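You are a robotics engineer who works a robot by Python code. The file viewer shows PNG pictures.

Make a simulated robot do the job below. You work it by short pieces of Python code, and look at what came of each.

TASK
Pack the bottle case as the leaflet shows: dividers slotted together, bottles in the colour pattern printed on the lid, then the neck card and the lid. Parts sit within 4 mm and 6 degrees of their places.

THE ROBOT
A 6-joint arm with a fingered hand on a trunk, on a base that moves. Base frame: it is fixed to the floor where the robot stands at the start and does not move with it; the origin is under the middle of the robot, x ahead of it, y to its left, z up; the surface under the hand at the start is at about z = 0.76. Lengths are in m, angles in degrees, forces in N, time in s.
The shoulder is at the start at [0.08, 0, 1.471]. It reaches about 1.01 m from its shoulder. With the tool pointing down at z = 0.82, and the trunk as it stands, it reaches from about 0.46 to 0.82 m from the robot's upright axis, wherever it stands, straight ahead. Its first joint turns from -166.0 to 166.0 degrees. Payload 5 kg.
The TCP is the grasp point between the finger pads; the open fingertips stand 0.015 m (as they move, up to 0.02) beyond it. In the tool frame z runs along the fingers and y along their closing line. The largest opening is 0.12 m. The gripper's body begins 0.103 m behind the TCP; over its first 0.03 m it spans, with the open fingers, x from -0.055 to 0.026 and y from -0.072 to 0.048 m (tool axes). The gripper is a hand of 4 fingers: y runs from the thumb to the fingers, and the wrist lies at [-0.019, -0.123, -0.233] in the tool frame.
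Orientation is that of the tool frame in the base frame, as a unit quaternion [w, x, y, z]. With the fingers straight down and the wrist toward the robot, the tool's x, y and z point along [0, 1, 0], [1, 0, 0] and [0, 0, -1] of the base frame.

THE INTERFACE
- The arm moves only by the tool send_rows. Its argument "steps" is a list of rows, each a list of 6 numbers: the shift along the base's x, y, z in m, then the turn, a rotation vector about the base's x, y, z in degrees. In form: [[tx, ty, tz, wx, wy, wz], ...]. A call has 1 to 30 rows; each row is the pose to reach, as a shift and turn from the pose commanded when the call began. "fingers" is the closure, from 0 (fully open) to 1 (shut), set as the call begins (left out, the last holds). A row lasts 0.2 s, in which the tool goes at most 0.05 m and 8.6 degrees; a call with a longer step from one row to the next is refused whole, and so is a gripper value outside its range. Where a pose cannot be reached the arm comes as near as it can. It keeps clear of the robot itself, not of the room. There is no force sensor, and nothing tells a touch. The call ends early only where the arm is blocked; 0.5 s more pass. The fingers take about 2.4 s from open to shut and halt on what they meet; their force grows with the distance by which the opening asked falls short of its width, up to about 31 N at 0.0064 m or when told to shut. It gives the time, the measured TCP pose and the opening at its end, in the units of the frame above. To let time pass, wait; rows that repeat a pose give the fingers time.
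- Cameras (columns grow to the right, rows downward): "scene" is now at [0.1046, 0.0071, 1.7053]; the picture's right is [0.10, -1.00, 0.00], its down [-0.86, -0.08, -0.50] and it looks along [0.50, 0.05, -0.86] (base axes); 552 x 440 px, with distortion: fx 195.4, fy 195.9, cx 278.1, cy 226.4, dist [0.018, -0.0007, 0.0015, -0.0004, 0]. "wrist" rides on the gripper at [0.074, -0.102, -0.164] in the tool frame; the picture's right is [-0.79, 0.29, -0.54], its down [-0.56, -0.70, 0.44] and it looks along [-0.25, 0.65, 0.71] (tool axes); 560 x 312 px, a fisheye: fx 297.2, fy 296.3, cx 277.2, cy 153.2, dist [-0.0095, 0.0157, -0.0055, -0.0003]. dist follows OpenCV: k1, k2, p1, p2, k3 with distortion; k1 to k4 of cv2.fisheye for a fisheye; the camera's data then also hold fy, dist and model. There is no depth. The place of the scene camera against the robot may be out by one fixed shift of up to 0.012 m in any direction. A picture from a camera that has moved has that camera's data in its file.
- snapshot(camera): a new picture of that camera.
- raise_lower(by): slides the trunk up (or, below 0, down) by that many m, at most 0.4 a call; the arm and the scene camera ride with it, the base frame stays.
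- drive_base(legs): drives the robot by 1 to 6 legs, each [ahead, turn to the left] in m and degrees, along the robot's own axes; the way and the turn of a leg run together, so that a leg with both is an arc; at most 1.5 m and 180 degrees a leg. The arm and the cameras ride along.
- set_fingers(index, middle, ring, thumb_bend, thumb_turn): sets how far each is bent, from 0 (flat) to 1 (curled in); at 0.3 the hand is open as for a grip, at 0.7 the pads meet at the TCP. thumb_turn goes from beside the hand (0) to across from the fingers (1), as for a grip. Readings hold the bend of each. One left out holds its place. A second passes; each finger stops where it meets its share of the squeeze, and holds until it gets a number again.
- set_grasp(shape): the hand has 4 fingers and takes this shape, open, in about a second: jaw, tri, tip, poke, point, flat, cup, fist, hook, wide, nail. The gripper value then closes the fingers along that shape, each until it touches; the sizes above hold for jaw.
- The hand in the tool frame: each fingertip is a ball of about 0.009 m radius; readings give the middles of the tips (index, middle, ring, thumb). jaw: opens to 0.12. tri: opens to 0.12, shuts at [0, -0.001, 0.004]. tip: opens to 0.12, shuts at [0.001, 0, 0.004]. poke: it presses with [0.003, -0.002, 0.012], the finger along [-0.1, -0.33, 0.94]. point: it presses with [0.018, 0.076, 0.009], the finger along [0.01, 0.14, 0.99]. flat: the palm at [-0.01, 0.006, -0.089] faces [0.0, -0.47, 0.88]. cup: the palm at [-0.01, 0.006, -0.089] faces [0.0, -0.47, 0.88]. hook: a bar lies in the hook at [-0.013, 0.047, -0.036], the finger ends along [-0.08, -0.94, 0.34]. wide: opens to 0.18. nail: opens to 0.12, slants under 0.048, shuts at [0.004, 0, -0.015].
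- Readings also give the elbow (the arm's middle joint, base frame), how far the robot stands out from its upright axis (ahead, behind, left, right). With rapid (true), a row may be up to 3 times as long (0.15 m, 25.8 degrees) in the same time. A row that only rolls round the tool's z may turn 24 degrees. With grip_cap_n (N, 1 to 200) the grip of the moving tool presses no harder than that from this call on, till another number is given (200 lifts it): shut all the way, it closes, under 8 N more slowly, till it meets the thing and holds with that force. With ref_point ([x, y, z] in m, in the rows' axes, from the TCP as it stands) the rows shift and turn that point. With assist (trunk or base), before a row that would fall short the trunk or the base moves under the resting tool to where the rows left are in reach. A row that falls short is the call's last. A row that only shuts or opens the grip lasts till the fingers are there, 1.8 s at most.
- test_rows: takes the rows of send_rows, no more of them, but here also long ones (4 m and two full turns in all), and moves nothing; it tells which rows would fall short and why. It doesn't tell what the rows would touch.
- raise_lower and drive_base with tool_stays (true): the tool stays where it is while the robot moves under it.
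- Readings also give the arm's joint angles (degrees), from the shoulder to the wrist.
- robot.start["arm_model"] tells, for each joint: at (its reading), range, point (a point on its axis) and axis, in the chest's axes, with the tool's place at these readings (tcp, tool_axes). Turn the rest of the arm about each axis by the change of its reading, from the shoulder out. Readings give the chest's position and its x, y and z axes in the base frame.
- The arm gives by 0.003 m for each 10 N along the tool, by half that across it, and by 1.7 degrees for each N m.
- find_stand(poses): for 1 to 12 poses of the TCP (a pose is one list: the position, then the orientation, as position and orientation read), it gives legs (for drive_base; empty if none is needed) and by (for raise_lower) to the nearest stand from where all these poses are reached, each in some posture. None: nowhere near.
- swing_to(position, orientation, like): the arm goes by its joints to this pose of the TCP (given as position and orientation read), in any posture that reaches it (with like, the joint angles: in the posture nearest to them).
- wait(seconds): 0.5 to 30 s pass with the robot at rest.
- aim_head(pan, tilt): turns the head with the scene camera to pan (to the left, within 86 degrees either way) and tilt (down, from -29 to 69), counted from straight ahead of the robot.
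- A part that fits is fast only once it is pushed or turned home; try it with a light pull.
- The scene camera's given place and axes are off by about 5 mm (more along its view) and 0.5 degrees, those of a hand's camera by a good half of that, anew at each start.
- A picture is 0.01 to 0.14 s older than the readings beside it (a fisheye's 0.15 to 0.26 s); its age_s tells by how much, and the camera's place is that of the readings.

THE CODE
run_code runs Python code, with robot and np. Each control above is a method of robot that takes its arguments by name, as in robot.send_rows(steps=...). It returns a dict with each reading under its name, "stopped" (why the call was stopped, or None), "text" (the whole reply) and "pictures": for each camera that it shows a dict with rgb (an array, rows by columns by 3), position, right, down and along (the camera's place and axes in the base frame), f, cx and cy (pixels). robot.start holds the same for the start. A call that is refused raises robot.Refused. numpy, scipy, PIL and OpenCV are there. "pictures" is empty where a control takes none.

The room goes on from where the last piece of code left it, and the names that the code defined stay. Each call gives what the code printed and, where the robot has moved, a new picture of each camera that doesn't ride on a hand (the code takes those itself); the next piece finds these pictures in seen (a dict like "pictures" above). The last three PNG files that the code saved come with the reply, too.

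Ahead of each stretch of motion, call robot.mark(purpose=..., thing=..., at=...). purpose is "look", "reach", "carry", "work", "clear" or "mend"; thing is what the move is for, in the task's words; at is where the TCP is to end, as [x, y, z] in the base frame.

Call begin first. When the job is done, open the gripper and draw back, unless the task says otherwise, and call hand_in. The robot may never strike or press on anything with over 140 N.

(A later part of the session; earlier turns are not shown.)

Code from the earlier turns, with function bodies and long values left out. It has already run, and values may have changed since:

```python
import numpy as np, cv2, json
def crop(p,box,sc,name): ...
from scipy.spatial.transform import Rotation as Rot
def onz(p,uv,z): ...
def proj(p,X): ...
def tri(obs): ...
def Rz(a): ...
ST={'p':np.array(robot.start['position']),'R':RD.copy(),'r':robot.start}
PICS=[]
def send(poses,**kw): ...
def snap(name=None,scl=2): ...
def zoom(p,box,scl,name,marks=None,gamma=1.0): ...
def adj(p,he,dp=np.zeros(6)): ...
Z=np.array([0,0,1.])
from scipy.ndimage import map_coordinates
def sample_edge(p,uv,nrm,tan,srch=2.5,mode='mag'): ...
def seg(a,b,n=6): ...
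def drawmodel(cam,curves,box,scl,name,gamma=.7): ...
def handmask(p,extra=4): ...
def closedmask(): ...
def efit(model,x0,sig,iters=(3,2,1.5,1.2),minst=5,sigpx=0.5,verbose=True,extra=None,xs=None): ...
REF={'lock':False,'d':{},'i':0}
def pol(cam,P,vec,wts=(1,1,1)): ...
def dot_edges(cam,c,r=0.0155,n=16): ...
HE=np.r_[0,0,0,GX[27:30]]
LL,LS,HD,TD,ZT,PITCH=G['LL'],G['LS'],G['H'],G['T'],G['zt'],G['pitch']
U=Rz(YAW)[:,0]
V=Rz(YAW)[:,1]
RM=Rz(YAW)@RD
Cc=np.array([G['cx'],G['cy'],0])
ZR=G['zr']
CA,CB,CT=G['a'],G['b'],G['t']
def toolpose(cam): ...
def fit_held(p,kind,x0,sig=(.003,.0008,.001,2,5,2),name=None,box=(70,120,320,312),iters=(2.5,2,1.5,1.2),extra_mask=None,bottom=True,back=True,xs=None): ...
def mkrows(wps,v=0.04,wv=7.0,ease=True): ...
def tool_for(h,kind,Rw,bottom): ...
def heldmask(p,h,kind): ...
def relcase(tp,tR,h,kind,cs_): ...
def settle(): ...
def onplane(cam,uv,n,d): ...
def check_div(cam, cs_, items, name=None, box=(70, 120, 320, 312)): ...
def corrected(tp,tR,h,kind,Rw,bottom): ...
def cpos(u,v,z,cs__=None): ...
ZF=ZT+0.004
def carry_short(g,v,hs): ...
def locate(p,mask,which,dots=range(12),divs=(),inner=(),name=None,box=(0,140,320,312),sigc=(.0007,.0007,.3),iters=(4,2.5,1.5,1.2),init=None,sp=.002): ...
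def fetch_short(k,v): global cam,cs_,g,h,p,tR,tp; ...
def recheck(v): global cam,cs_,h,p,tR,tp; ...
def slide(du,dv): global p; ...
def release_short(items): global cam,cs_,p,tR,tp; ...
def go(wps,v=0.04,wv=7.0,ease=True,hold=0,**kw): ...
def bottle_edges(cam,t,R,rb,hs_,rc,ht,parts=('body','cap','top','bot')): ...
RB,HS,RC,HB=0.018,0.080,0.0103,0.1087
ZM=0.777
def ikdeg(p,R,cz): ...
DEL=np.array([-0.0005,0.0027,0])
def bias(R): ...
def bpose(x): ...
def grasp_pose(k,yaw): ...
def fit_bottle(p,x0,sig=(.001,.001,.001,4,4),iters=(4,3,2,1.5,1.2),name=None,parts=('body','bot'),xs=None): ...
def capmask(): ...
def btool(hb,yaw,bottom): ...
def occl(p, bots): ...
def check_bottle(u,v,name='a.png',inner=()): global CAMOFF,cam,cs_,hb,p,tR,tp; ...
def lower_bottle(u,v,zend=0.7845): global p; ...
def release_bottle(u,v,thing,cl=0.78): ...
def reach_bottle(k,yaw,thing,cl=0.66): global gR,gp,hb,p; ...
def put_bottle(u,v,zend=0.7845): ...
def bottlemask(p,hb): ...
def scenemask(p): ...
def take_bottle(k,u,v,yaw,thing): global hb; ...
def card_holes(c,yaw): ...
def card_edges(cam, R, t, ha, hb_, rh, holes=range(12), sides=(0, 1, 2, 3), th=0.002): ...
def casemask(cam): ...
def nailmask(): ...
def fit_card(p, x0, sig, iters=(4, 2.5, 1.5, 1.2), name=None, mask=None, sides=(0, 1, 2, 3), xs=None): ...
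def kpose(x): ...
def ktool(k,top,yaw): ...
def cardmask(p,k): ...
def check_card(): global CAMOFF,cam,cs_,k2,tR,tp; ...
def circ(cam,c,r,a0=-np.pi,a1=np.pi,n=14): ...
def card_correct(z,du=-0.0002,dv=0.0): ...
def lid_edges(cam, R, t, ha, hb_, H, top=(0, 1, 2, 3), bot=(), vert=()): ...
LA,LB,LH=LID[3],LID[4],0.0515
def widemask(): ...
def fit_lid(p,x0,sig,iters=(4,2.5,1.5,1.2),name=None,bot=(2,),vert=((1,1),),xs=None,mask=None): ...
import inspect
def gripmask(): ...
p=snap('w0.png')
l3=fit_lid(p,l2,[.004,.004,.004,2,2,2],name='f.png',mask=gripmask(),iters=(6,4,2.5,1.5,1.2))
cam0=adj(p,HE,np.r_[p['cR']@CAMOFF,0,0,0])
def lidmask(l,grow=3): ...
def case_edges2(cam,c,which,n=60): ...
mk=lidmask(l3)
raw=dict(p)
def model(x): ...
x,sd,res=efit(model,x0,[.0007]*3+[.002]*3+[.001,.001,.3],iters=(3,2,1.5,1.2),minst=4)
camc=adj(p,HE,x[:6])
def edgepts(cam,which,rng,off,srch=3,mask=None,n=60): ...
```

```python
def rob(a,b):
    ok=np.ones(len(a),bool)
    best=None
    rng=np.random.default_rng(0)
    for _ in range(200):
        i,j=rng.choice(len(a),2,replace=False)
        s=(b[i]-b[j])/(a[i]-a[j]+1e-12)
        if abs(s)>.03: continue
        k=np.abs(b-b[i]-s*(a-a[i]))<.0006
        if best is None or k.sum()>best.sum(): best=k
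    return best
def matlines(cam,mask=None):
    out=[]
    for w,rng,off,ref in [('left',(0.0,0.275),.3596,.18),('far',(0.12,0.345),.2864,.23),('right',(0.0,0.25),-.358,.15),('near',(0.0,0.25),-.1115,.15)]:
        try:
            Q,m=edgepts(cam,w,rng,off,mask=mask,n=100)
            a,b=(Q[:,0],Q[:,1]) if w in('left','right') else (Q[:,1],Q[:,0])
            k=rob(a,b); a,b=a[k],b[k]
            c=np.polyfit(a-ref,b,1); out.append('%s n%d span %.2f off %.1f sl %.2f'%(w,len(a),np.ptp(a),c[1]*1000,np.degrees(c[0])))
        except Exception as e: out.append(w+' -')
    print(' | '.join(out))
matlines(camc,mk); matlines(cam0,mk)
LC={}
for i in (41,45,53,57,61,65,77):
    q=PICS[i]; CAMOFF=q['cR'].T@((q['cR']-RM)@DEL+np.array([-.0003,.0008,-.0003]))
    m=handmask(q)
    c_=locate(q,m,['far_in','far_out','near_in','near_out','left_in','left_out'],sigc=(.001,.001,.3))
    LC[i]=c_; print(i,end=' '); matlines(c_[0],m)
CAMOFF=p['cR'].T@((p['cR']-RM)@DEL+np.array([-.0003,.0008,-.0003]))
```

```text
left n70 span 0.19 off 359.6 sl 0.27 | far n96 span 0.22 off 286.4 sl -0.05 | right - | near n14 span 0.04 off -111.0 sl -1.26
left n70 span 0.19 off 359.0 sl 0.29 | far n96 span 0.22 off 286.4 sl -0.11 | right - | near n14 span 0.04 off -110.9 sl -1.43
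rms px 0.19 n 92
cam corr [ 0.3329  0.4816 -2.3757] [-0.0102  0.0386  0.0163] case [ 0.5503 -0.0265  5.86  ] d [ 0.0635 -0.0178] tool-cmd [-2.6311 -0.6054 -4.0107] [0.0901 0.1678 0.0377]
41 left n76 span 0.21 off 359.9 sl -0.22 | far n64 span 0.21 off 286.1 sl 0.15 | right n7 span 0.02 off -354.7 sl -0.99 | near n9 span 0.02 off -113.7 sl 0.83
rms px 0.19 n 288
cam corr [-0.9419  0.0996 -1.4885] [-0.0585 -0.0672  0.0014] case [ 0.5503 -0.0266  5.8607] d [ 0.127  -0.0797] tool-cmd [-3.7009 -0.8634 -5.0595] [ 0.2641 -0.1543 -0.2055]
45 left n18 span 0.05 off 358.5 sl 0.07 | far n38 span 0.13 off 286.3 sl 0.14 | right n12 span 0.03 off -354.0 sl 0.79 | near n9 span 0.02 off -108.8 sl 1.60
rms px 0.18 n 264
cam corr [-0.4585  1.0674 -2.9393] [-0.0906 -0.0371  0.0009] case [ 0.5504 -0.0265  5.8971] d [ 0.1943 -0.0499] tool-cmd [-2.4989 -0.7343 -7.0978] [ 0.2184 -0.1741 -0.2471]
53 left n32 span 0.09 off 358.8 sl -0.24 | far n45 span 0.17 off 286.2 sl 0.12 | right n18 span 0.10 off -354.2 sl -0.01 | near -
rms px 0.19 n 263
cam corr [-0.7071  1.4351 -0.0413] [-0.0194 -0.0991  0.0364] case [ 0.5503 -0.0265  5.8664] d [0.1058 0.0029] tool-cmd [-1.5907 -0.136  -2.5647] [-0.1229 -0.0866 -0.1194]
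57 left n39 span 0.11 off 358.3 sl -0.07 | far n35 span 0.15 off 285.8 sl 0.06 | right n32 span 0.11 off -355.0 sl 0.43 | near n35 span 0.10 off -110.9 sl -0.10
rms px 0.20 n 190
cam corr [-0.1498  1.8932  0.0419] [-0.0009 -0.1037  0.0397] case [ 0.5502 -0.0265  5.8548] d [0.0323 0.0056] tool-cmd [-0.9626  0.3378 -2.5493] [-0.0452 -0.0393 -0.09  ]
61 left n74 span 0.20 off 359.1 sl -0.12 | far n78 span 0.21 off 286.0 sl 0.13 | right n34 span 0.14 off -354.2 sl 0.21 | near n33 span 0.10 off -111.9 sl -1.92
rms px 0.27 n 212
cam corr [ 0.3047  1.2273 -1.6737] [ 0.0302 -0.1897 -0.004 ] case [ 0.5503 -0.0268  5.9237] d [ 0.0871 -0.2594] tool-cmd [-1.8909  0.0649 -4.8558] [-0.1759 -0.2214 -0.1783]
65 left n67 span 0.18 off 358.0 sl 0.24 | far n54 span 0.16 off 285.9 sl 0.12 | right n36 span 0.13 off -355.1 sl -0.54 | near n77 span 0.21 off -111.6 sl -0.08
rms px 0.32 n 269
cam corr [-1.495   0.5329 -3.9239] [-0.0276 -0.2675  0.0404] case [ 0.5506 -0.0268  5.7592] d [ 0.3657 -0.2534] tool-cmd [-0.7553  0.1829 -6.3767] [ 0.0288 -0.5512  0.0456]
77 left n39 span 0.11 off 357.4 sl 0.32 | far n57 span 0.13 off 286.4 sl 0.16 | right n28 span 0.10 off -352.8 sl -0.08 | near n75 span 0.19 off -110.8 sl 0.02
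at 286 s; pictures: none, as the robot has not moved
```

```python
x0=np.r_[p['cR']@CAMOFF,0,0,0,Cc[0],Cc[1],6.13]
x,sd,res=efit(model,x0,[.00001]*3+[.00001]*3+[.003,.003,.03],iters=(3,2,1.5,1.2),minst=4)
cS=x[6:9].copy(); camS=adj(raw,HE,x[:6]); print(cS,[np.round(r.mean(),2) for r in res])
tp,tR=toolpose(camS)
def relpose(tp,tR,l,c):
    Rh,th=kpose(l); Rw=tR@Rh; tw=tp+tR@th; Rc=Rz(c[2]); 
    b=Rc.T@(tw-Rw[:,2]*LH-np.r_[c[:2],0])
    rv=np.degrees(Rot.from_matrix(Rc.T@Rw@Rz(90).T).as_rotvec())
    print('lid bottom centre u,v,z mm',np.round(b*1000,2),'rot deg (u,v,z)',np.round(rv,2)); return b,rv
relpose(tp,tR,l3,cS)
PS=p
dp_,dR_=ktool(l3,cpos(0,0,ZR+0.006+LH,cS),cS[2]+90)
cmd=ST['p']+(dp_-tp); Rn=dR_@tR.T@ST['R']
print(cmd,np.degrees(Rot.from_matrix(Rn@ST['R'].T).as_rotvec()))
robot.mark(purpose='carry',thing='lid',at=[round(float(v),4) for v in cmd])
w1=cmd+np.array([0,0,0.019])
go([(w1,Rn),(cmd,Rn)],v=0.012)
settle()
print(ST['r']['fingertips'])
p=snap('w0.png')
l4=fit_lid(p,l3,[.004,.004,.004,2,2,2],mask=gripmask(),iters=(4,2.5,1.5,1.2))
zoom(p,(70,210,210,312),7.5,'f.png',gamma=.6)
```

```text
rms px 0.33 n 38
[ 0.5506 -0.0276  6.132 ] [np.float64(-0.15), np.float64(0.19), np.float64(-0.15), np.float64(0.16)]
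lid bottom centre u,v,z mm [ 33.45   0.68 904.27] rot deg (u,v,z) [-0.4   0.22  0.  ]
[ 0.5579 -0.023   0.9156] [ 0.4192 -0.1792 -0.0023]
t 288.2 p [ 0.5567 -0.0238  0.9145] err mm [-1.2 -0.8 -1.1] deg [-0.01 -0.02  0.17] open 0.1354 stopped None
[[0.0072, 0.0742, -0.0001], [-0.0143, 0.0727, 0.0029], [-0.0345, 0.073, -0.0027], [-0.0002, -0.0789, -0.0023]]
pic 97
rms px 0.25 n 132
lid in tool mm [ -2.2412  -5.7921 -15.0228] deg [-0.2559  0.2593  0.9824] sd [0.0509 0.099  0.2044] [0.067  0.1276 0.1799]
at 289 s; pictures: scene, w0.png, f.png
```

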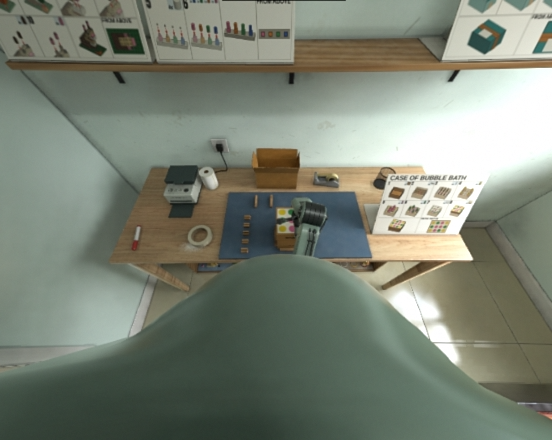

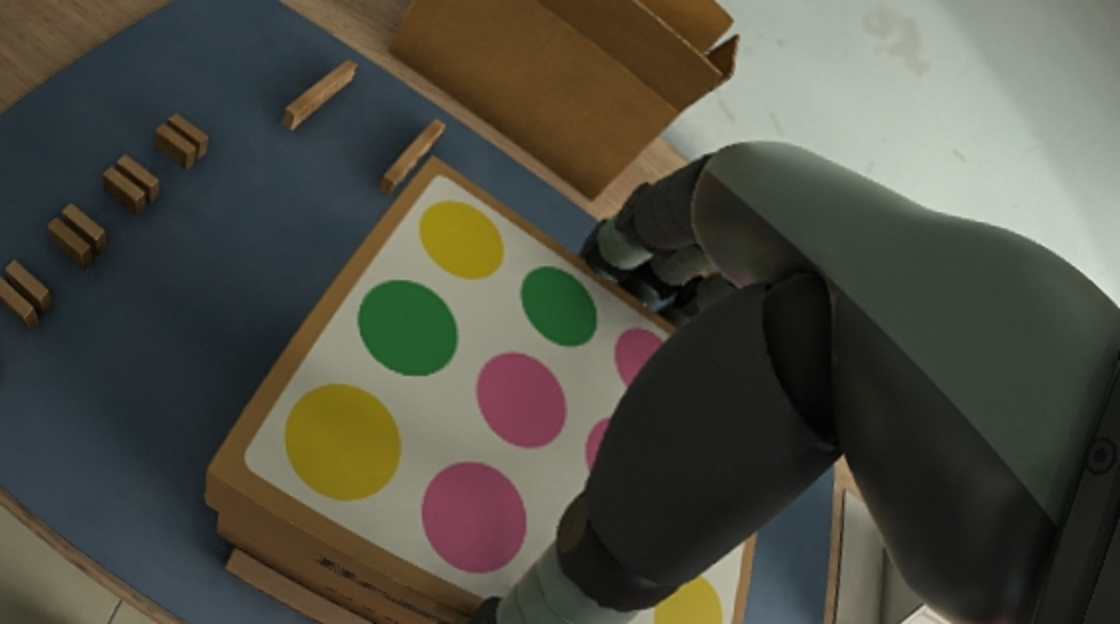

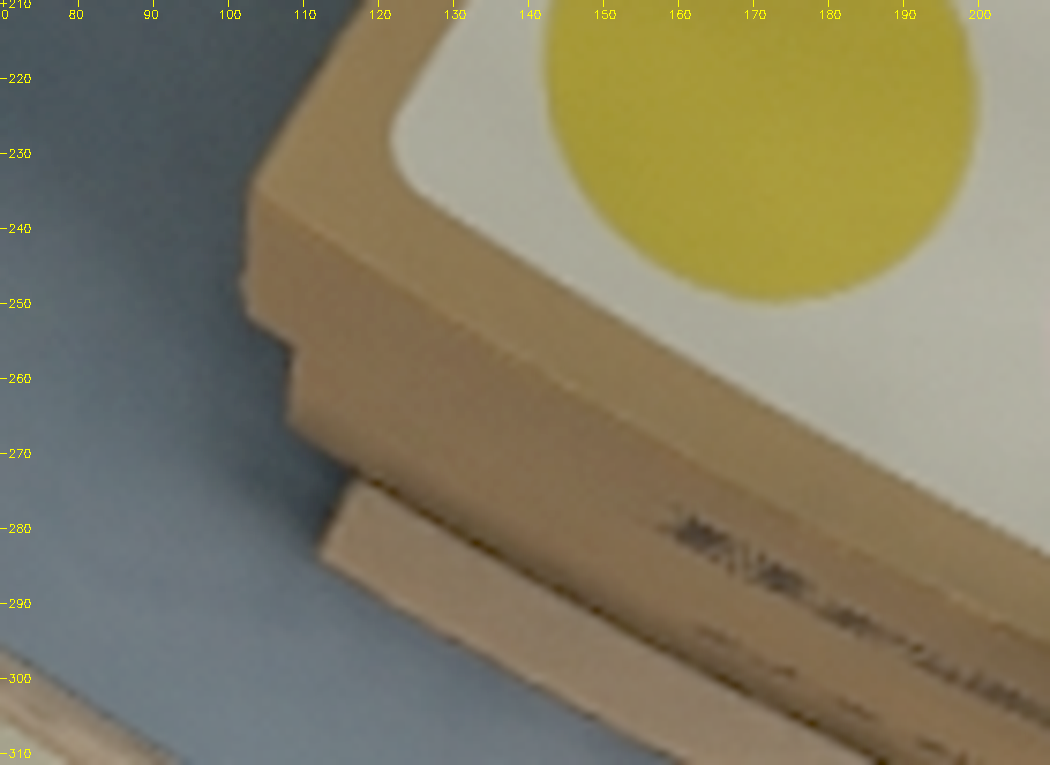

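```python
def lowedges(cam,c,g):
    # g: strip outer u, strip left v, strip top z, strip inner u, case corner v, case bottom u, mat left v, mat far u, mat near u, mat yaw
    R=Rz(c[2]);o=np.array([c[0],c[1],0]);E=[]
    def add(a,b,n,vec,w=(1,.5,.1),RR=R,oo=o):
        P=seg(a,b,n)@RR.T+oo; E.append((cam,P,pol(cam,P,RR@np.array(vec,float),w)))
    add((g[0],g[1]-.004,g[2]),(g[0],-.02,g[2]),30,(1,0,0))
    add((g[0]+.002,g[1],g[2]),(g[3]-.003,g[1],g[2]),5,(0,-1,0))
    add((g[3],g[1]-.004,g[2]),(g[3],-.02,g[2]),30,(-1,0,0),(1,1,1))
    add((-CA-CT,g[4],ZM+.012),(-CA-CT,g[4],ZM+.05),6,(0,-1,0))
    add((g[5],CB+CT-.003,ZM),(g[5],CB+CT-.008,ZM),3,(1,0,0))
    RR=Rz(c[2]+g[9])
    add((.05,g[6],ZM),(.27,g[6],ZM),25,(0,1,0),(1,.4,-.2),RR)
    add((g[7],.05,ZM),(g[7],.34,ZM),25,(1,0,0),(1,.4,-.2),RR)
    add((g[8],.05,ZM),(g[8],.22,ZM),25,(-1,0,0),(1,.4,-.2),RR)
    return E
CAMOFF=p['cR'].T@((p['cR']-RM)@DEL+np.array([-.0003,.0008,-.0003]))
cam1=adj(p,HE,np.r_[p['cR']@CAMOFF,0,0,0])
for nm,uv,z in [('strip outer-left',(112,284),.789),('strip inner-left',(117,273.5),.789),('case bottom corner',(107.7,266.3),ZM)]:
    P=onz(cam1,np.array([uv],float),z)[0]-np.r_[cS[:2],0]; print(nm,np.round(Rz(cS[2]).T@P,4))
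for i,uv in [(57,(89.5,270.5))]:
    X,e=tri([(LC[i][0],uv),(cam1,(112,284))]); print(X,e)
zoom(PICS[57],(70,210,210,312),7.5,'a.png',gamma=.6); zoom(PICS[77],(60,150,260,312),5,'b.png',gamma=.6)
```

```text
strip outer-left [-0.0777  0.0754  0.789 ]
strip inner-left [-0.0664  0.0758  0.789 ]
case bottom corner [-0.0639  0.087   0.777 ]
[0.4675 0.0392 0.7622] [array([-0.2,  0.2]), array([ 0.2, -0.2])]
at 289 s; pictures: a.png, b.png
```

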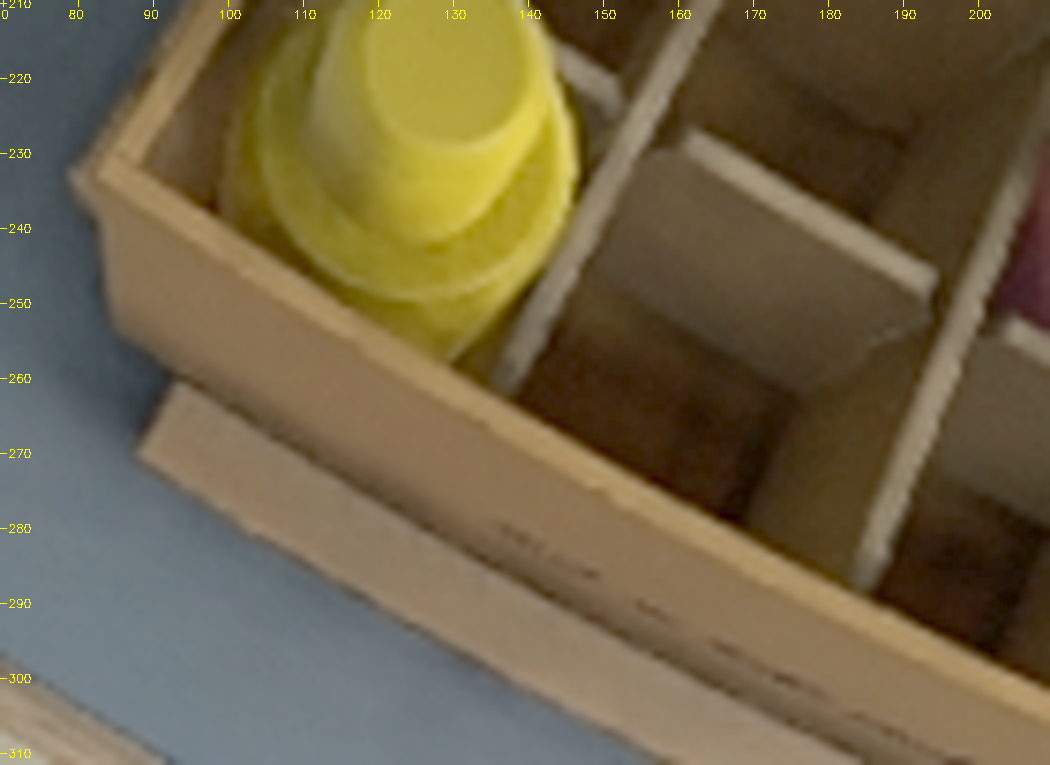

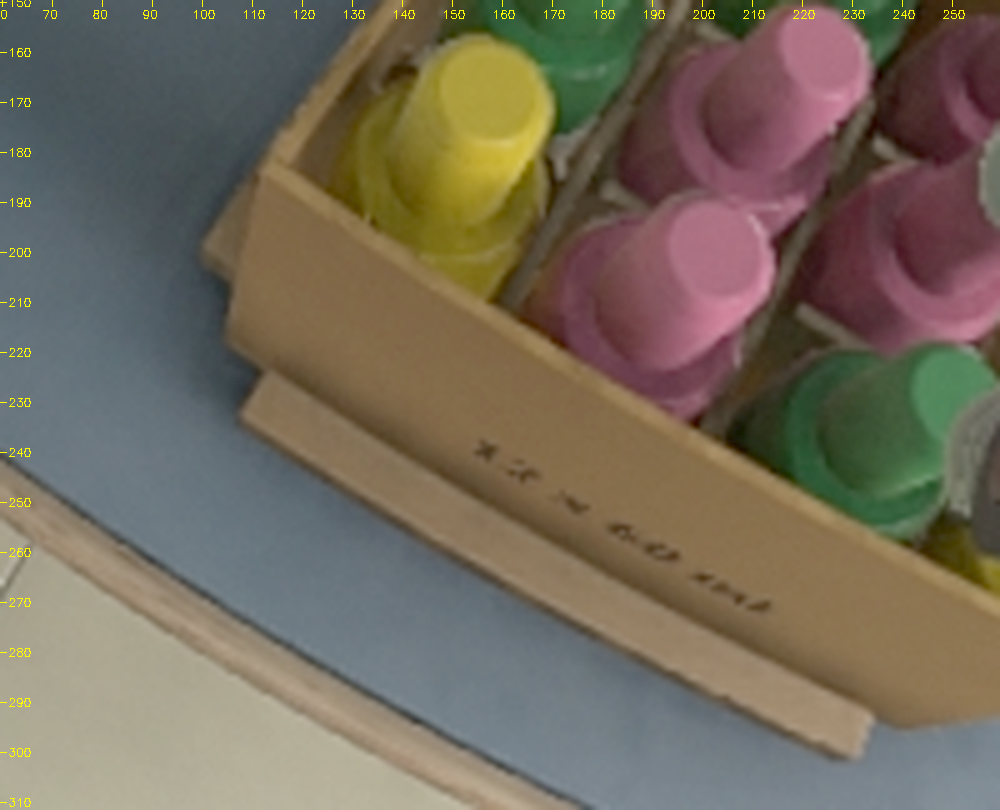

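```python
g0=np.array([-.0777,.0754,.789,-.0664,CB+CT,-CA-CT,.3585,.286,-.111,0.])
GS={}
for i in (57,61,65,77):
    cam_,_,_,c_=LC[i]
    g,sd,res=efit(lambda g:lowedges(cam_,c_,g),g0,[.002,.002,1e-6,.002,.002,.002,.002,.002,.002,.3],iters=(3,2,1.5,1.2),minst=6)
    GS[i]=g; print(i,np.round(g[:9]*1000,1),round(g[9],2),[len(r) for r in res])
cam1['mask']=lidmask(l4,2)
g,sd,res=efit(lambda g:lowedges(cam1,cS,g),g0,[.002,.002,1e-6,.002,.002,.002,.002,.002,.002,.3],iters=(3,2,1.5,1.2),minst=6)
print('now',np.round(g[:9]*1000,1),round(g[9],2),[len(r) for r in res])
drawmodel(cam1,[e[1] for e in lowedges(cam1,cS,g)],(70,210,210,312),7.5,'f.png',gamma=.6)
tp,tR=toolpose(cam1); relpose(tp,tR,l4,cS)
```

```text
rms px 0.18 n 105
57 [ -78.1   73.8  789.   -66.9   85.5  -64.4  358.3  285.4 -111. ] -0.05 [23, 5, 30, 6, 3, 12, 12, 14]
rms px 0.15 n 91
61 [ -78.1   74.   789.   -67.    85.8  -64.5  359.2  285.9 -111.2] -0.04 [8, 5, 15, 6, 3, 23, 19, 12]
rms px 0.21 n 129
65 [ -77.9   74.   789.   -66.5   86.5  -64.1  357.8  286.1 -111.4] -0.03 [30, 5, 30, 6, 3, 16, 14, 25]
rms px 0.10 n 117
77 [ -77.7   73.6  789.   -66.3   85.1  -63.8  357.4  285.8 -111.2] 0.05 [30, 5, 30, 6, 3, 11, 12, 20]
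rms px 0.17 n 100
now [ -77.6   75.7  789.   -66.5   86.8  -63.8  359.4  286.8 -110.4] -0.21 [14, 5, 21, 6, 3, 17, 21, 13]
lid bottom centre u,v,z mm [  0.21   1.45 876.59] rot deg (u,v,z) [ 0.04  0.14 -0.01]
at 289 s; pictures: f.png
```

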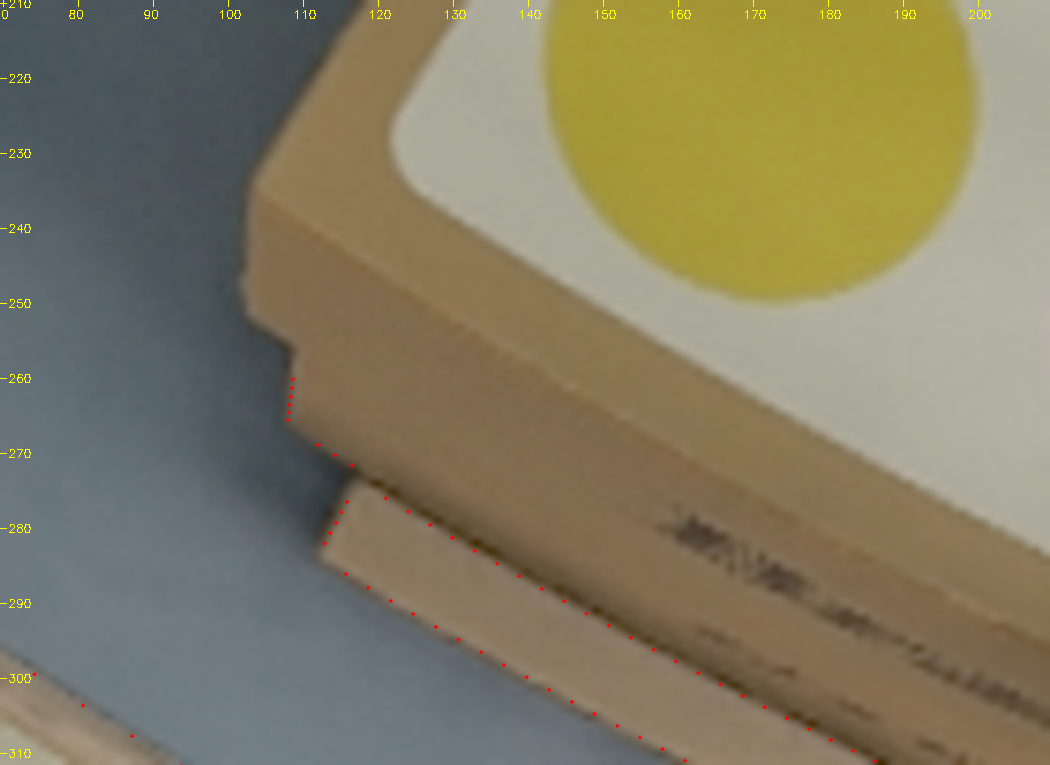

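```python
Rn=Rz(-0.15)@ST['R']
tgt=ST['p']+np.array([0,0,-0.014])
robot.mark(purpose='carry',thing='lid',at=[round(float(v),4) for v in (ST['p']+np.array([0,0,-0.036]))])
go([(tgt,Rn)],v=0.003)
settle()
print(ST['r']['fingertips'],ST['r']['position'])
p=snap('w0.png')
l5=fit_lid(p,l4,[.004,.004,.004,2,2,2],mask=gripmask(),iters=(6,4,2.5,1.5,1.2))
zoom(p,(70,210,210,312),7.5,'f.png',gamma=.6)
```

```text
t 290.7 p [ 0.5562 -0.0245  0.8999] err mm [-1.7 -1.5 -1.7] deg [-0.01 -0.02  0.16] open 0.1354 stopped None
[[0.0072, 0.0742, -0.0001], [-0.0143, 0.0727, 0.0029], [-0.0345, 0.073, -0.0027], [-0.0002, -0.0789, -0.0023]] [0.5565, -0.0242, 0.8998]
pic 98
rms px 0.25 n 132
lid in tool mm [ -2.1878  -5.839  -15.0802] deg [-0.3089  0.2813  0.8717] sd [0.0513 0.103  0.2073] [0.0676 0.1284 0.1822]
at 291 s; pictures: scene, w0.png, f.png
```

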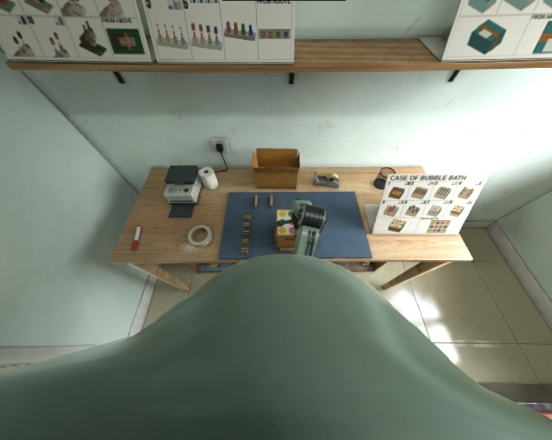

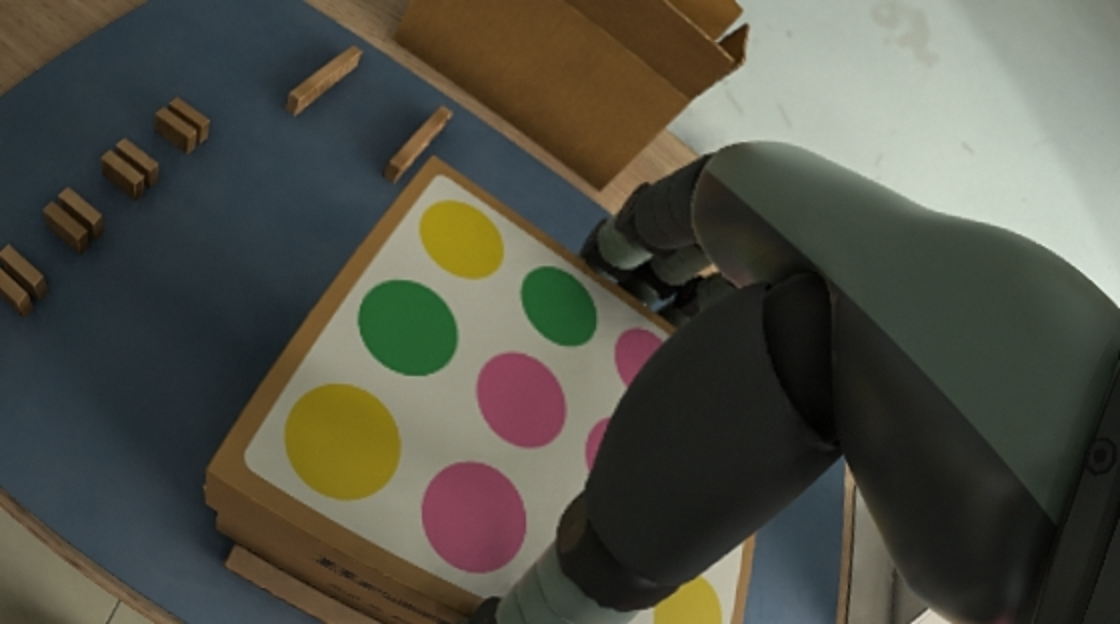

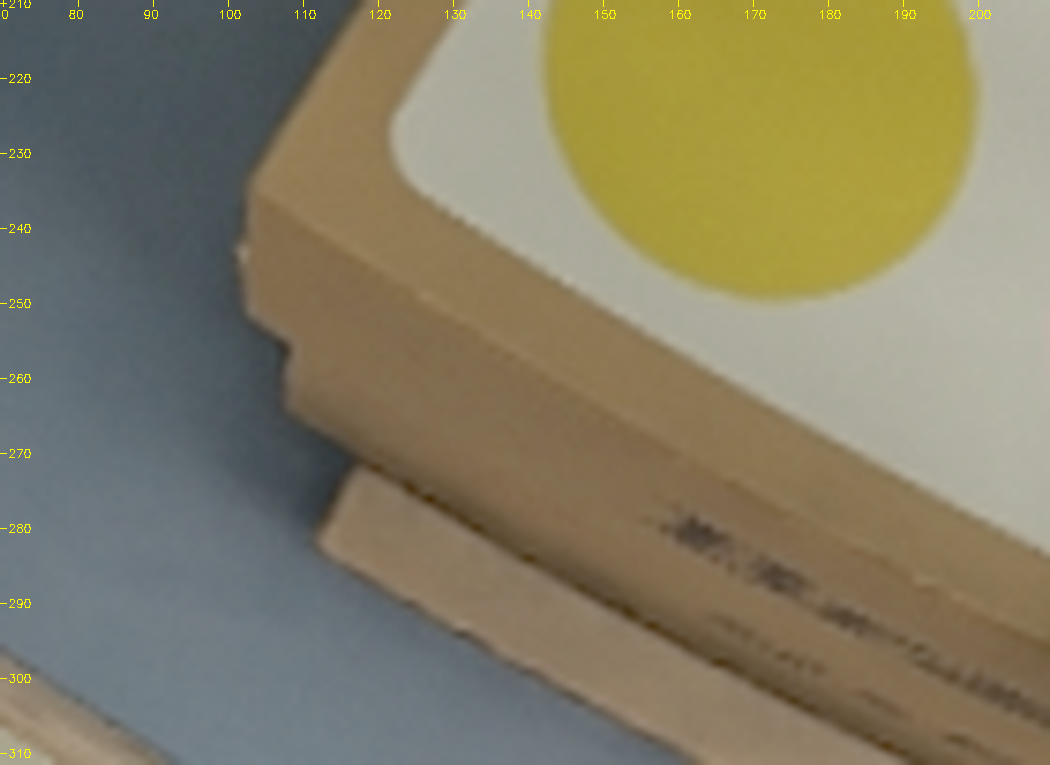

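```python
tgt=ST['p']+np.array([0.0003,0.0006,-0.024])
robot.mark(purpose='work',thing='lid',at=[round(float(v),4) for v in tgt])
go([(tgt,None)],v=0.005)
settle()
print(ST['r']['fingertips'],ST['r']['position'])
p=snap('w0.png')
l6=fit_lid(p,l5,[.004,.004,.004,2,2,2],mask=gripmask(),iters=(6,4,2.5,1.5,1.2))
CAMOFF=p['cR'].T@((p['cR']-RM)@DEL+np.array([-.0003,.0008,-.0003]))
cam1=adj(p,HE,np.r_[p['cR']@CAMOFF,0,0,0]); tp,tR=toolpose(cam1); b,rv=relpose(tp,tR,l6,cS); print('top z',b[2]+LH)
zoom(p,(70,210,210,312),7.5,'f.png',gamma=.6)
```

```text
t 292.9 p [ 0.5573 -0.0247  0.8793] err mm [-0.9 -2.3  1.7] deg [-0.07 -0.26  0.32] open 0.1351 stopped None
[[0.0079, 0.0744, 0.0014], [-0.0143, 0.0727, 0.0029], [-0.0345, 0.073, -0.0027], [-0.0002, -0.0789, -0.0023]] [0.5573, -0.0247, 0.8793]
pic 99
rms px 0.29 n 134
lid in tool mm [ -2.174   -6.1743 -16.2351] deg [-0.4118  0.5635  1.0244] sd [0.0531 0.1004 0.2006] [0.0678 0.1204 0.1812]
lid bottom centre u,v,z mm [  0.24   0.82 843.84] rot deg (u,v,z) [-0.04  0.15 -0.24]
top z 0.8953448636894873
at 293 s; pictures: scene, w0.png, f.png
```

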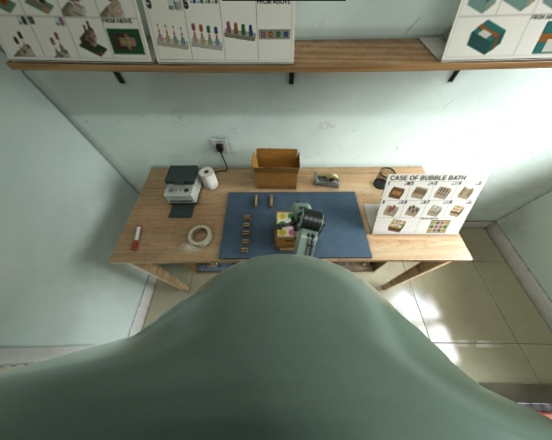

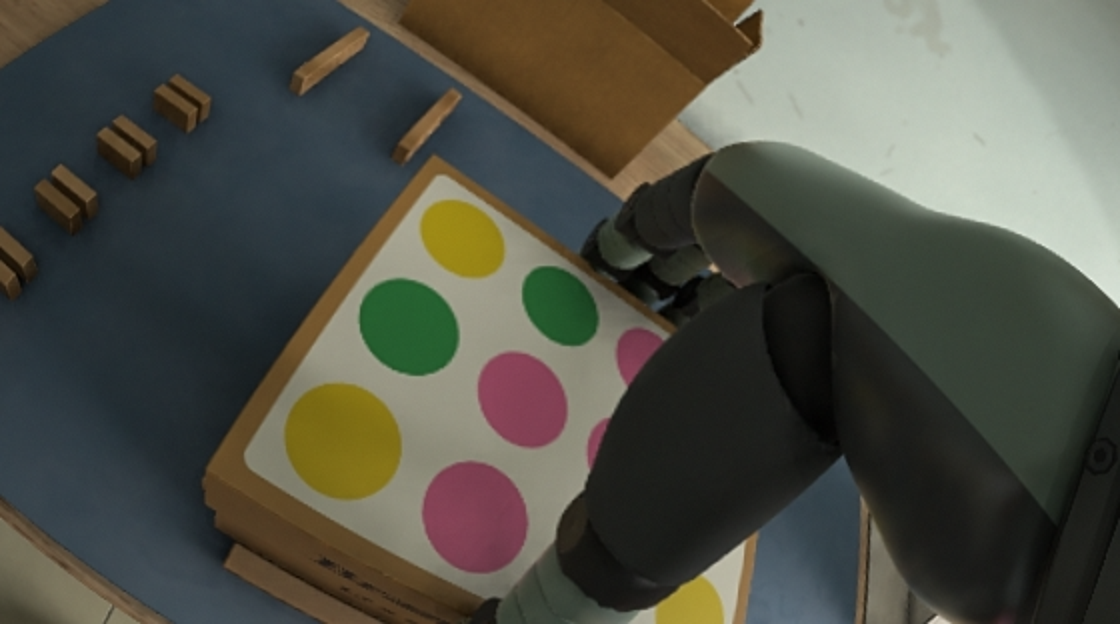

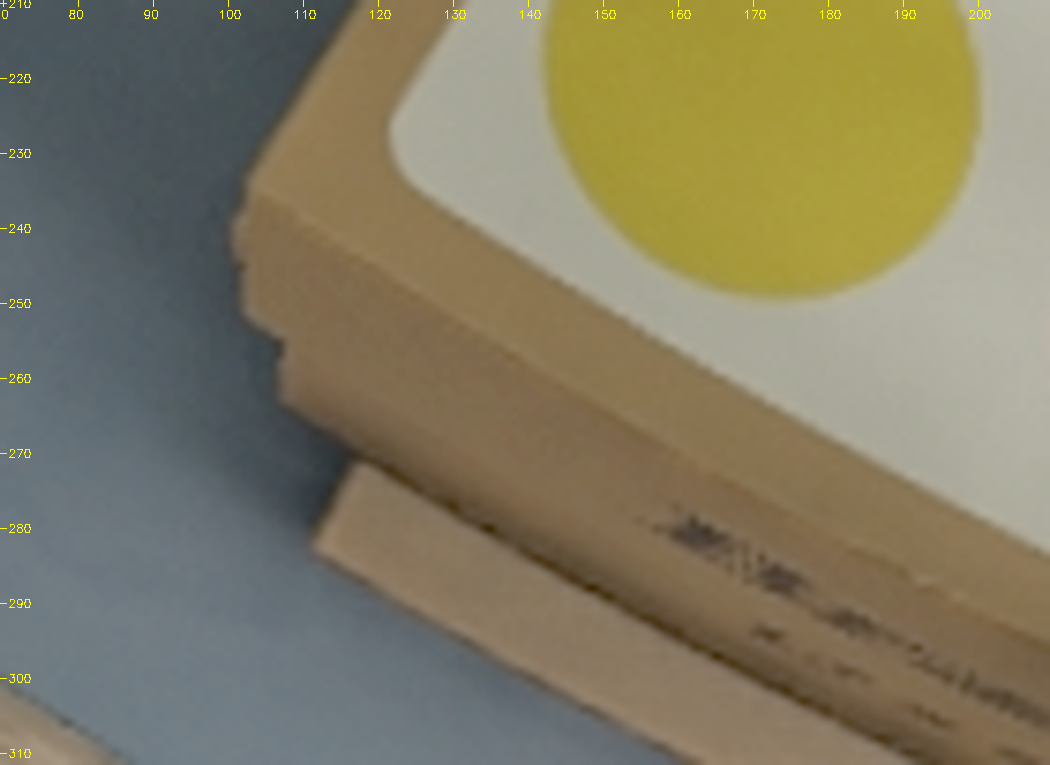

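```python
gR=np.mean([GS[i] for i in (57,61,65,77)],0); print(gR)
cR_=np.array([0.5503,-0.0266,5.87])
def locate2(p,l):
    raw=dict(p); raw['mask']=lidmask(l,2)
    off=(p['cR']-RM)@DEL+np.array([-.0003,.0008,-.0003])
    x,sd,res=efit(lambda x:lowedges(adj(raw,HE,x),cR_,gR),np.r_[off,0,0,0],[.002]*3+[.002]*3,iters=(4,3,2,1.5,1.2),minst=6)
    cam=adj(raw,HE,x); tp,tR=toolpose(cam); print('corr',np.round((x[:3]-off)*1000,2),np.round(np.degrees(x[3:]),2),'sd z',round(sd[2]*1000,2))
    b,rv=relpose(tp,tR,l,cR_); print('top z',round(b[2]+LH,4)); return cam
for q,l in ((PICS[97],l4),(PICS[98],l5),(PICS[99],l6)): locate2(q,l)
print(HB,ZF,ZF+HB,ZR,LH,TD,CT)
import glob,os
print(sorted(glob.glob('*.png')))
```

```text
[-0.078   0.0739  0.789  -0.0666  0.0857 -0.0642  0.3582  0.2858 -0.1112 -0.0183]
rms px 0.21 n 102
corr [0.15 0.16 0.64] [-0.11  0.11  0.1 ] sd z 0.79
lid bottom centre u,v,z mm [  0.26   0.37 877.14] rot deg (u,v,z) [-0.06  0.26  0.35]
top z 0.9286
rms px 0.22 n 94
corr [-0.82  1.05  1.38] [-0.12  0.09  0.05] sd z 0.8
lid bottom centre u,v,z mm [ -0.11  -0.36 863.4 ] rot deg (u,v,z) [0.11 0.27 0.3 ]
top z 0.9149
rms px 0.18 n 81
corr [0.69 0.05 0.73] [-0.16  0.13  0.11] sd z 0.88
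lid bottom centre u,v,z mm [  0.78  -0.55 844.51] rot deg (u,v,z) [-0.19  0.29  0.13]
top z 0.896
0.1087 0.781597980440687 0.890297980440687 0.8712754987848594 0.0515 0.0031145838739138694 0.003057595030578368
['a.png', 'b.png', 'c.png', 'd.png', 'f.png', 's0.png', 'w0.png']
at 293 s; pictures: none, as the robot has not moved
```

```python
tgt=ST['p']+np.array([0,0,-0.005])
robot.mark(purpose='work',thing='lid',at=[round(float(v),4) for v in tgt])
p0=ST['p'].copy()
r=send([(p0+np.array([0,0,-d]),ST['R']) for d in (0.0005,0.0015,0.003,0.0043,0.005)],fingers=1.0,grip_cap_n=25)
settle()
print(ST['r']['fingertips'],ST['r']['position'])
p=snap('w0.png')
l7=fit_lid(p,l6,[.004,.004,.004,2,2,2],mask=gripmask(),iters=(6,4,2.5,1.5,1.2))
locate2(p,l7)
zoom(p,(70,210,210,312),7.5,'f.png',gamma=.6)
```

```text
t 294.4 p [ 0.5569 -0.0246  0.8812] err mm [-1.3 -2.2  8.6] deg [-0.01 -0.02  0.32] open 0.1321 stopped None
[[0.0086, 0.0751, -0.0008], [-0.0138, 0.074, 0.0004], [-0.0362, 0.0744, -0.0013], [0.0003, -0.0765, -0.0011]] [0.5562, -0.0238, 0.8801]
pic 100
rms px 0.30 n 134
lid in tool mm [ -2.4365  -5.2941 -15.7708] deg [-0.4532  0.2342  0.9936] sd [0.0526 0.1017 0.2004] [0.0688 0.1174 0.1795]
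rms px 0.23 n 83
corr [2.05 1.54 2.2 ] [-0.19 -0.14 -0.09] sd z 0.94
lid bottom centre u,v,z mm [  0.86  -0.44 845.39] rot deg (u,v,z) [-0.26  0.47  0.03]
top z 0.8969
at 295 s; pictures: scene, w0.png, f.png
```

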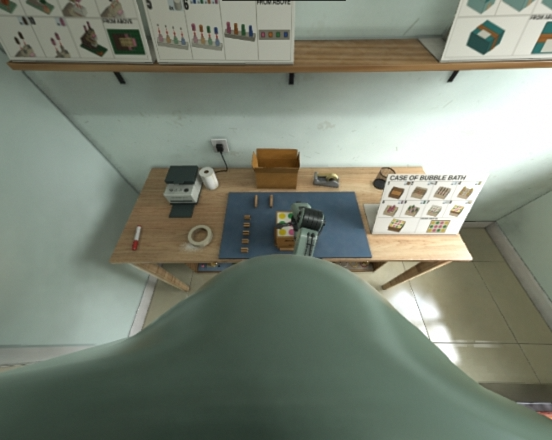

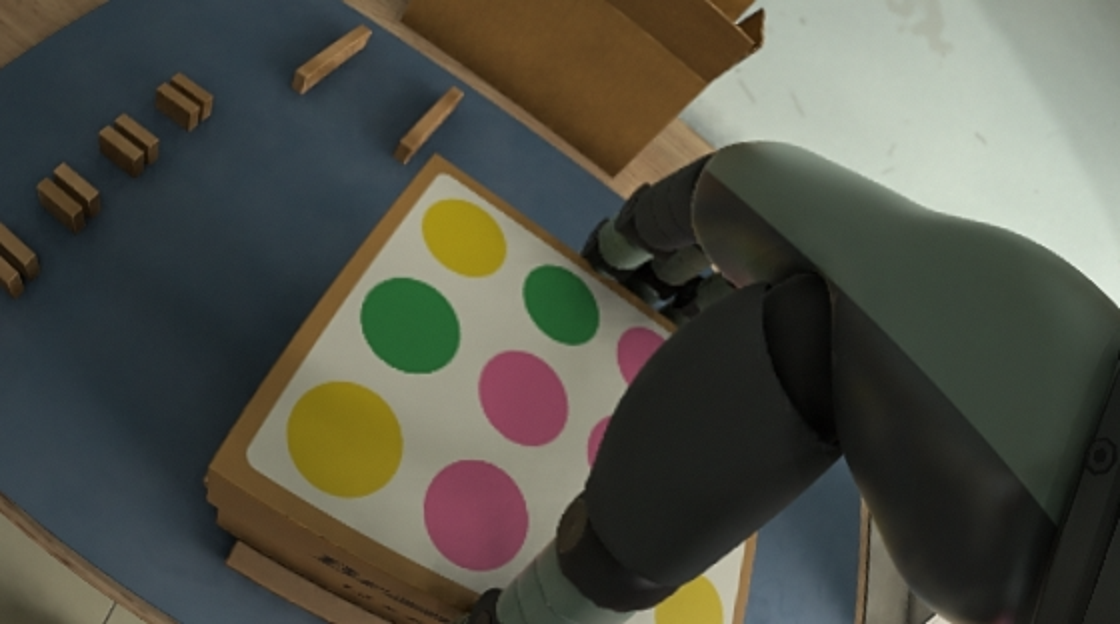

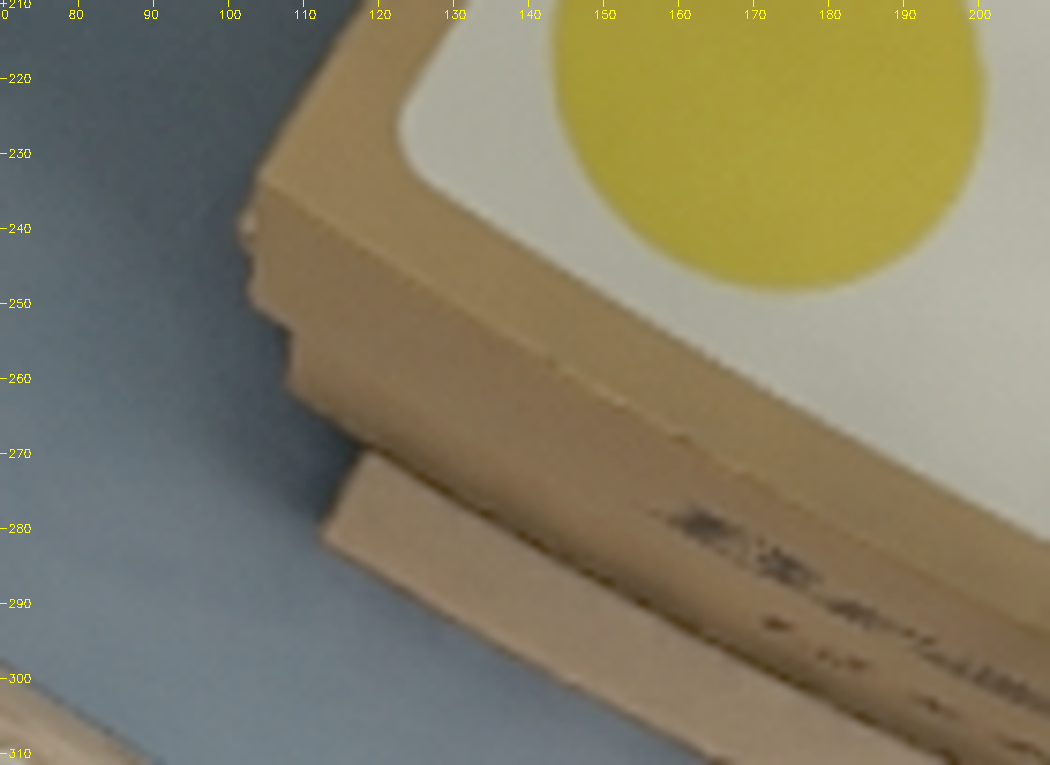

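```python
print(RC,PITCH)
for i in (81,88,91,92,93):
    q=PICS[i]; print(i,np.round(q['cp'],3),np.round(np.degrees(Rot.from_matrix(q['cR']@RM.T).as_rotvec()),0))
crop(PICS[81],(0,0,560,312),2,'a.png'); crop(PICS[88],(0,0,560,312),2,'b.png'); crop(PICS[87],(0,0,560,312),2,'c.png')
```

```text
0.0103 0.041850988763023636
81 [ 0.56  -0.087  0.928] [ -1.  -2. -55.]
88 [ 0.551 -0.028  0.891] [  0.   0. -90.]
91 [ 0.553 -0.029  0.928] [  1.  -1. -90.]
92 [0.741 0.022 0.845] [  0.   0. -90.]
93 [0.741 0.022 0.845] [  0.   0. -90.]
at 295 s; pictures: a.png, b.png, c.png
```

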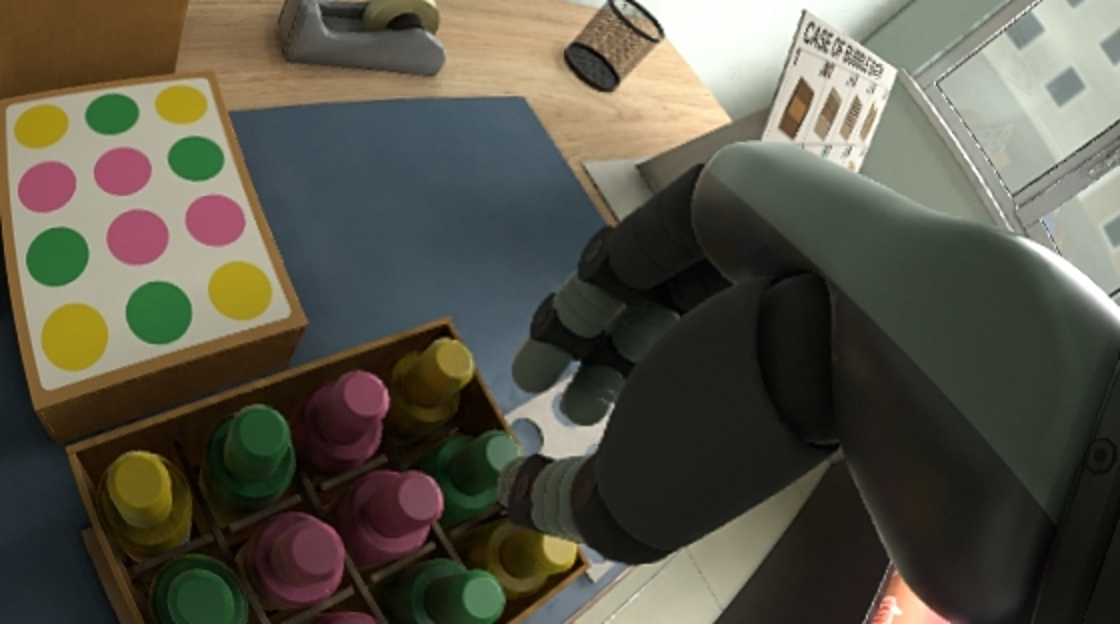

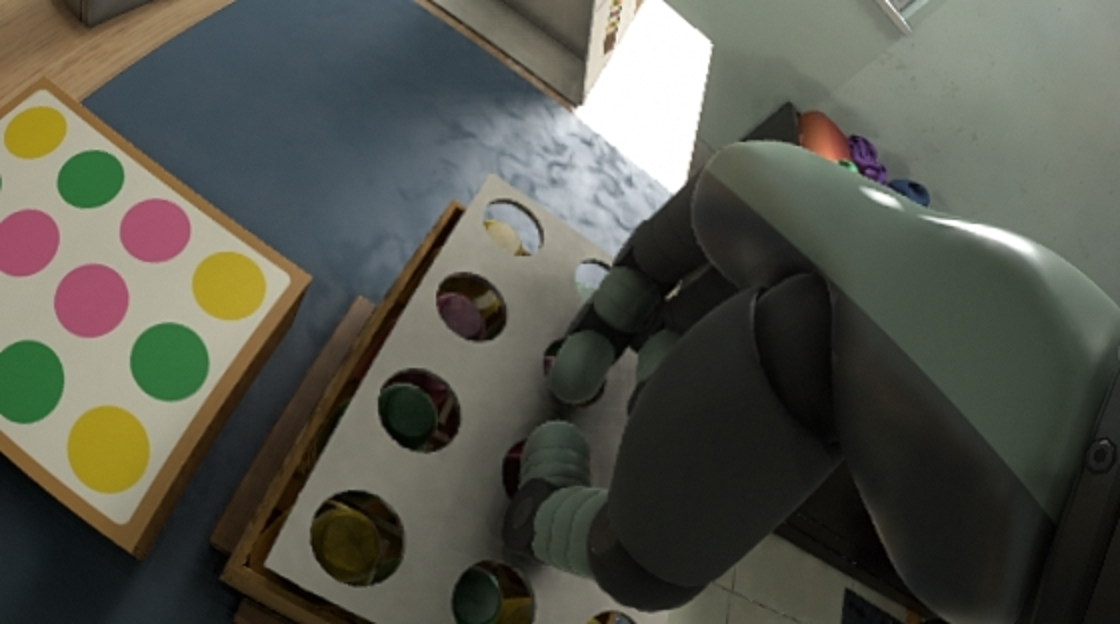

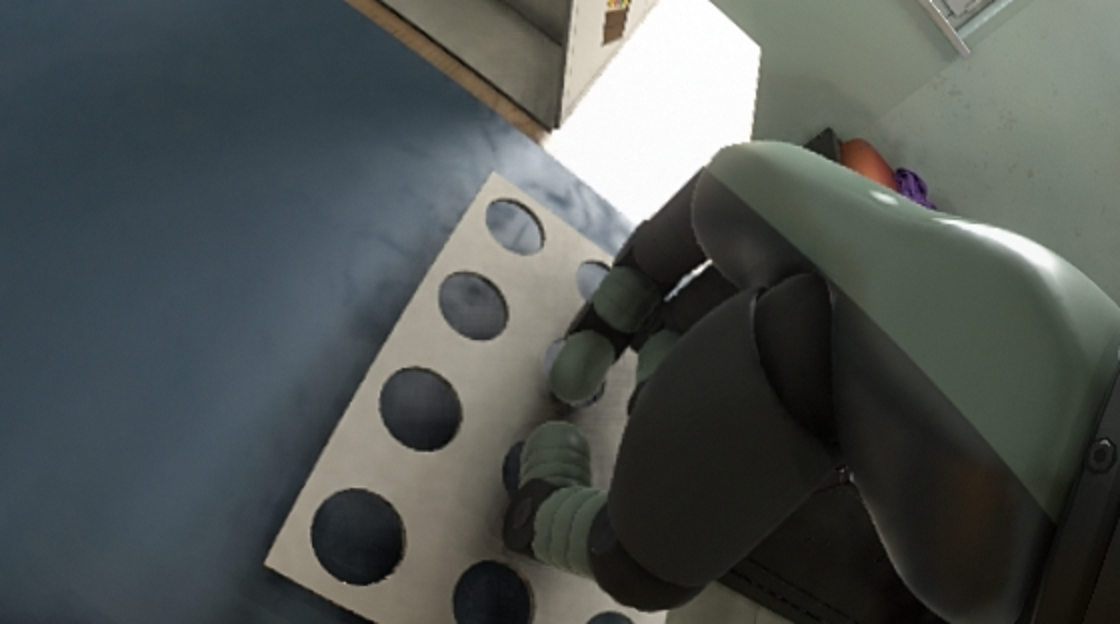

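```python
for i,W_ in ((81,['far_in','far_out','left_in','left_out','right_in','right_out']),(91,['far_in','far_out','left_in','left_out','right_in','right_out','near_in','near_out'])):
    q=PICS[i]; CAMOFF=q['cR'].T@((q['cR']-RM)@DEL+np.array([-.0003,.0008,-.0003]))
    LC[i]=locate(q,handmask(q),W_,sigc=(.001,.001,.3),sp=.003)
cams=[]
for i in (65,77,81,91):
    c=dict(LC[i][0]); c['mask']=handmask(PICS[i]); cams.append((i,c))
c=dict(adj(PICS[96],HE,np.r_[(PICS[96]['cR']-RM)@DEL+np.array([-.0003,.0008,-.0003])+np.array([-.0003,.001,0]),0,0,0])); c['mask']=lidmask(l3); 
out={}
for u_ in (1,0,-1):
    row=[]
    for v_ in (1.5,.5,-.5,-1.5):
        c0=cpos(u_*PITCH,v_*PITCH,0.890,cR_)
        use=[cm for i,cm in cams if i in (81,91)]
        def mod(x): return [dot_edges(cm,x[:3],x[3],24) for cm in use]
        try:
            x,sd,res=efit(mod,np.r_[c0,.0085],[.002,.002,.004,.001],iters=(2.5,1.5,1.2),minst=4,verbose=False)
            out[(u_,v_)]=x; row.append('%.1f±%.1f r%.1f n%s'%(x[2]*1000,sd[2]*1000,x[3]*1000,[len(r) for r in res]))
        except Exception as e: row.append('-')
    print(u_,' | '.join(row))
for nm,i,box in (('a.png',81,(20,150,310,312)),('b.png',91,(110,110,330,312))):
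    drawmodel(LC[i][0],[dot_edges(None,x[:3],x[3],24)[1] for x in out.values()],box,4,nm,gamma=.7)
```

```text
rms px 0.20 n 265
cam corr [-3.0678 -0.4657 -4.1193] [ 0.0416 -0.0035  0.0981] case [ 0.5503 -0.0264  5.9483] d [0.0975 0.0916] tool-cmd [-4.8115 -1.7964 -5.6856] [-0.101  -0.1522  0.0948]
rms px 0.26 n 214
cam corr [-3.0277 -1.2716 -0.721 ] [ 0.0335 -0.0058  0.093 ] case [ 0.5505 -0.0262  5.8436] d [0.2995 0.3145] tool-cmd [-6.3895 -2.6108 -3.1527] [ 0.1146 -0.0885  0.1858]
1 891.6±0.6 r8.8 n[21, 21] | 890.9±0.6 r8.8 n[22, 21] | 888.8±0.7 r8.5 n[22, 21] | 892.1±0.7 r7.9 n[22, 24]
0 898.3±0.6 r8.1 n[15, 17] | 890.3±1.0 r8.6 n[20, 14] | 890.3±0.7 r8.2 n[21, 16] | 890.4±2.4 r8.3 n[11, 0]
-1 890.0±4.0 r8.5 n[0, 0] | 890.0±4.0 r8.5 n[0, 0] | 892.1±3.5 r8.4 n[19, 0] | 890.0±4.0 r8.5 n[0, 0]
at 295 s; pictures: a.png, b.png
```

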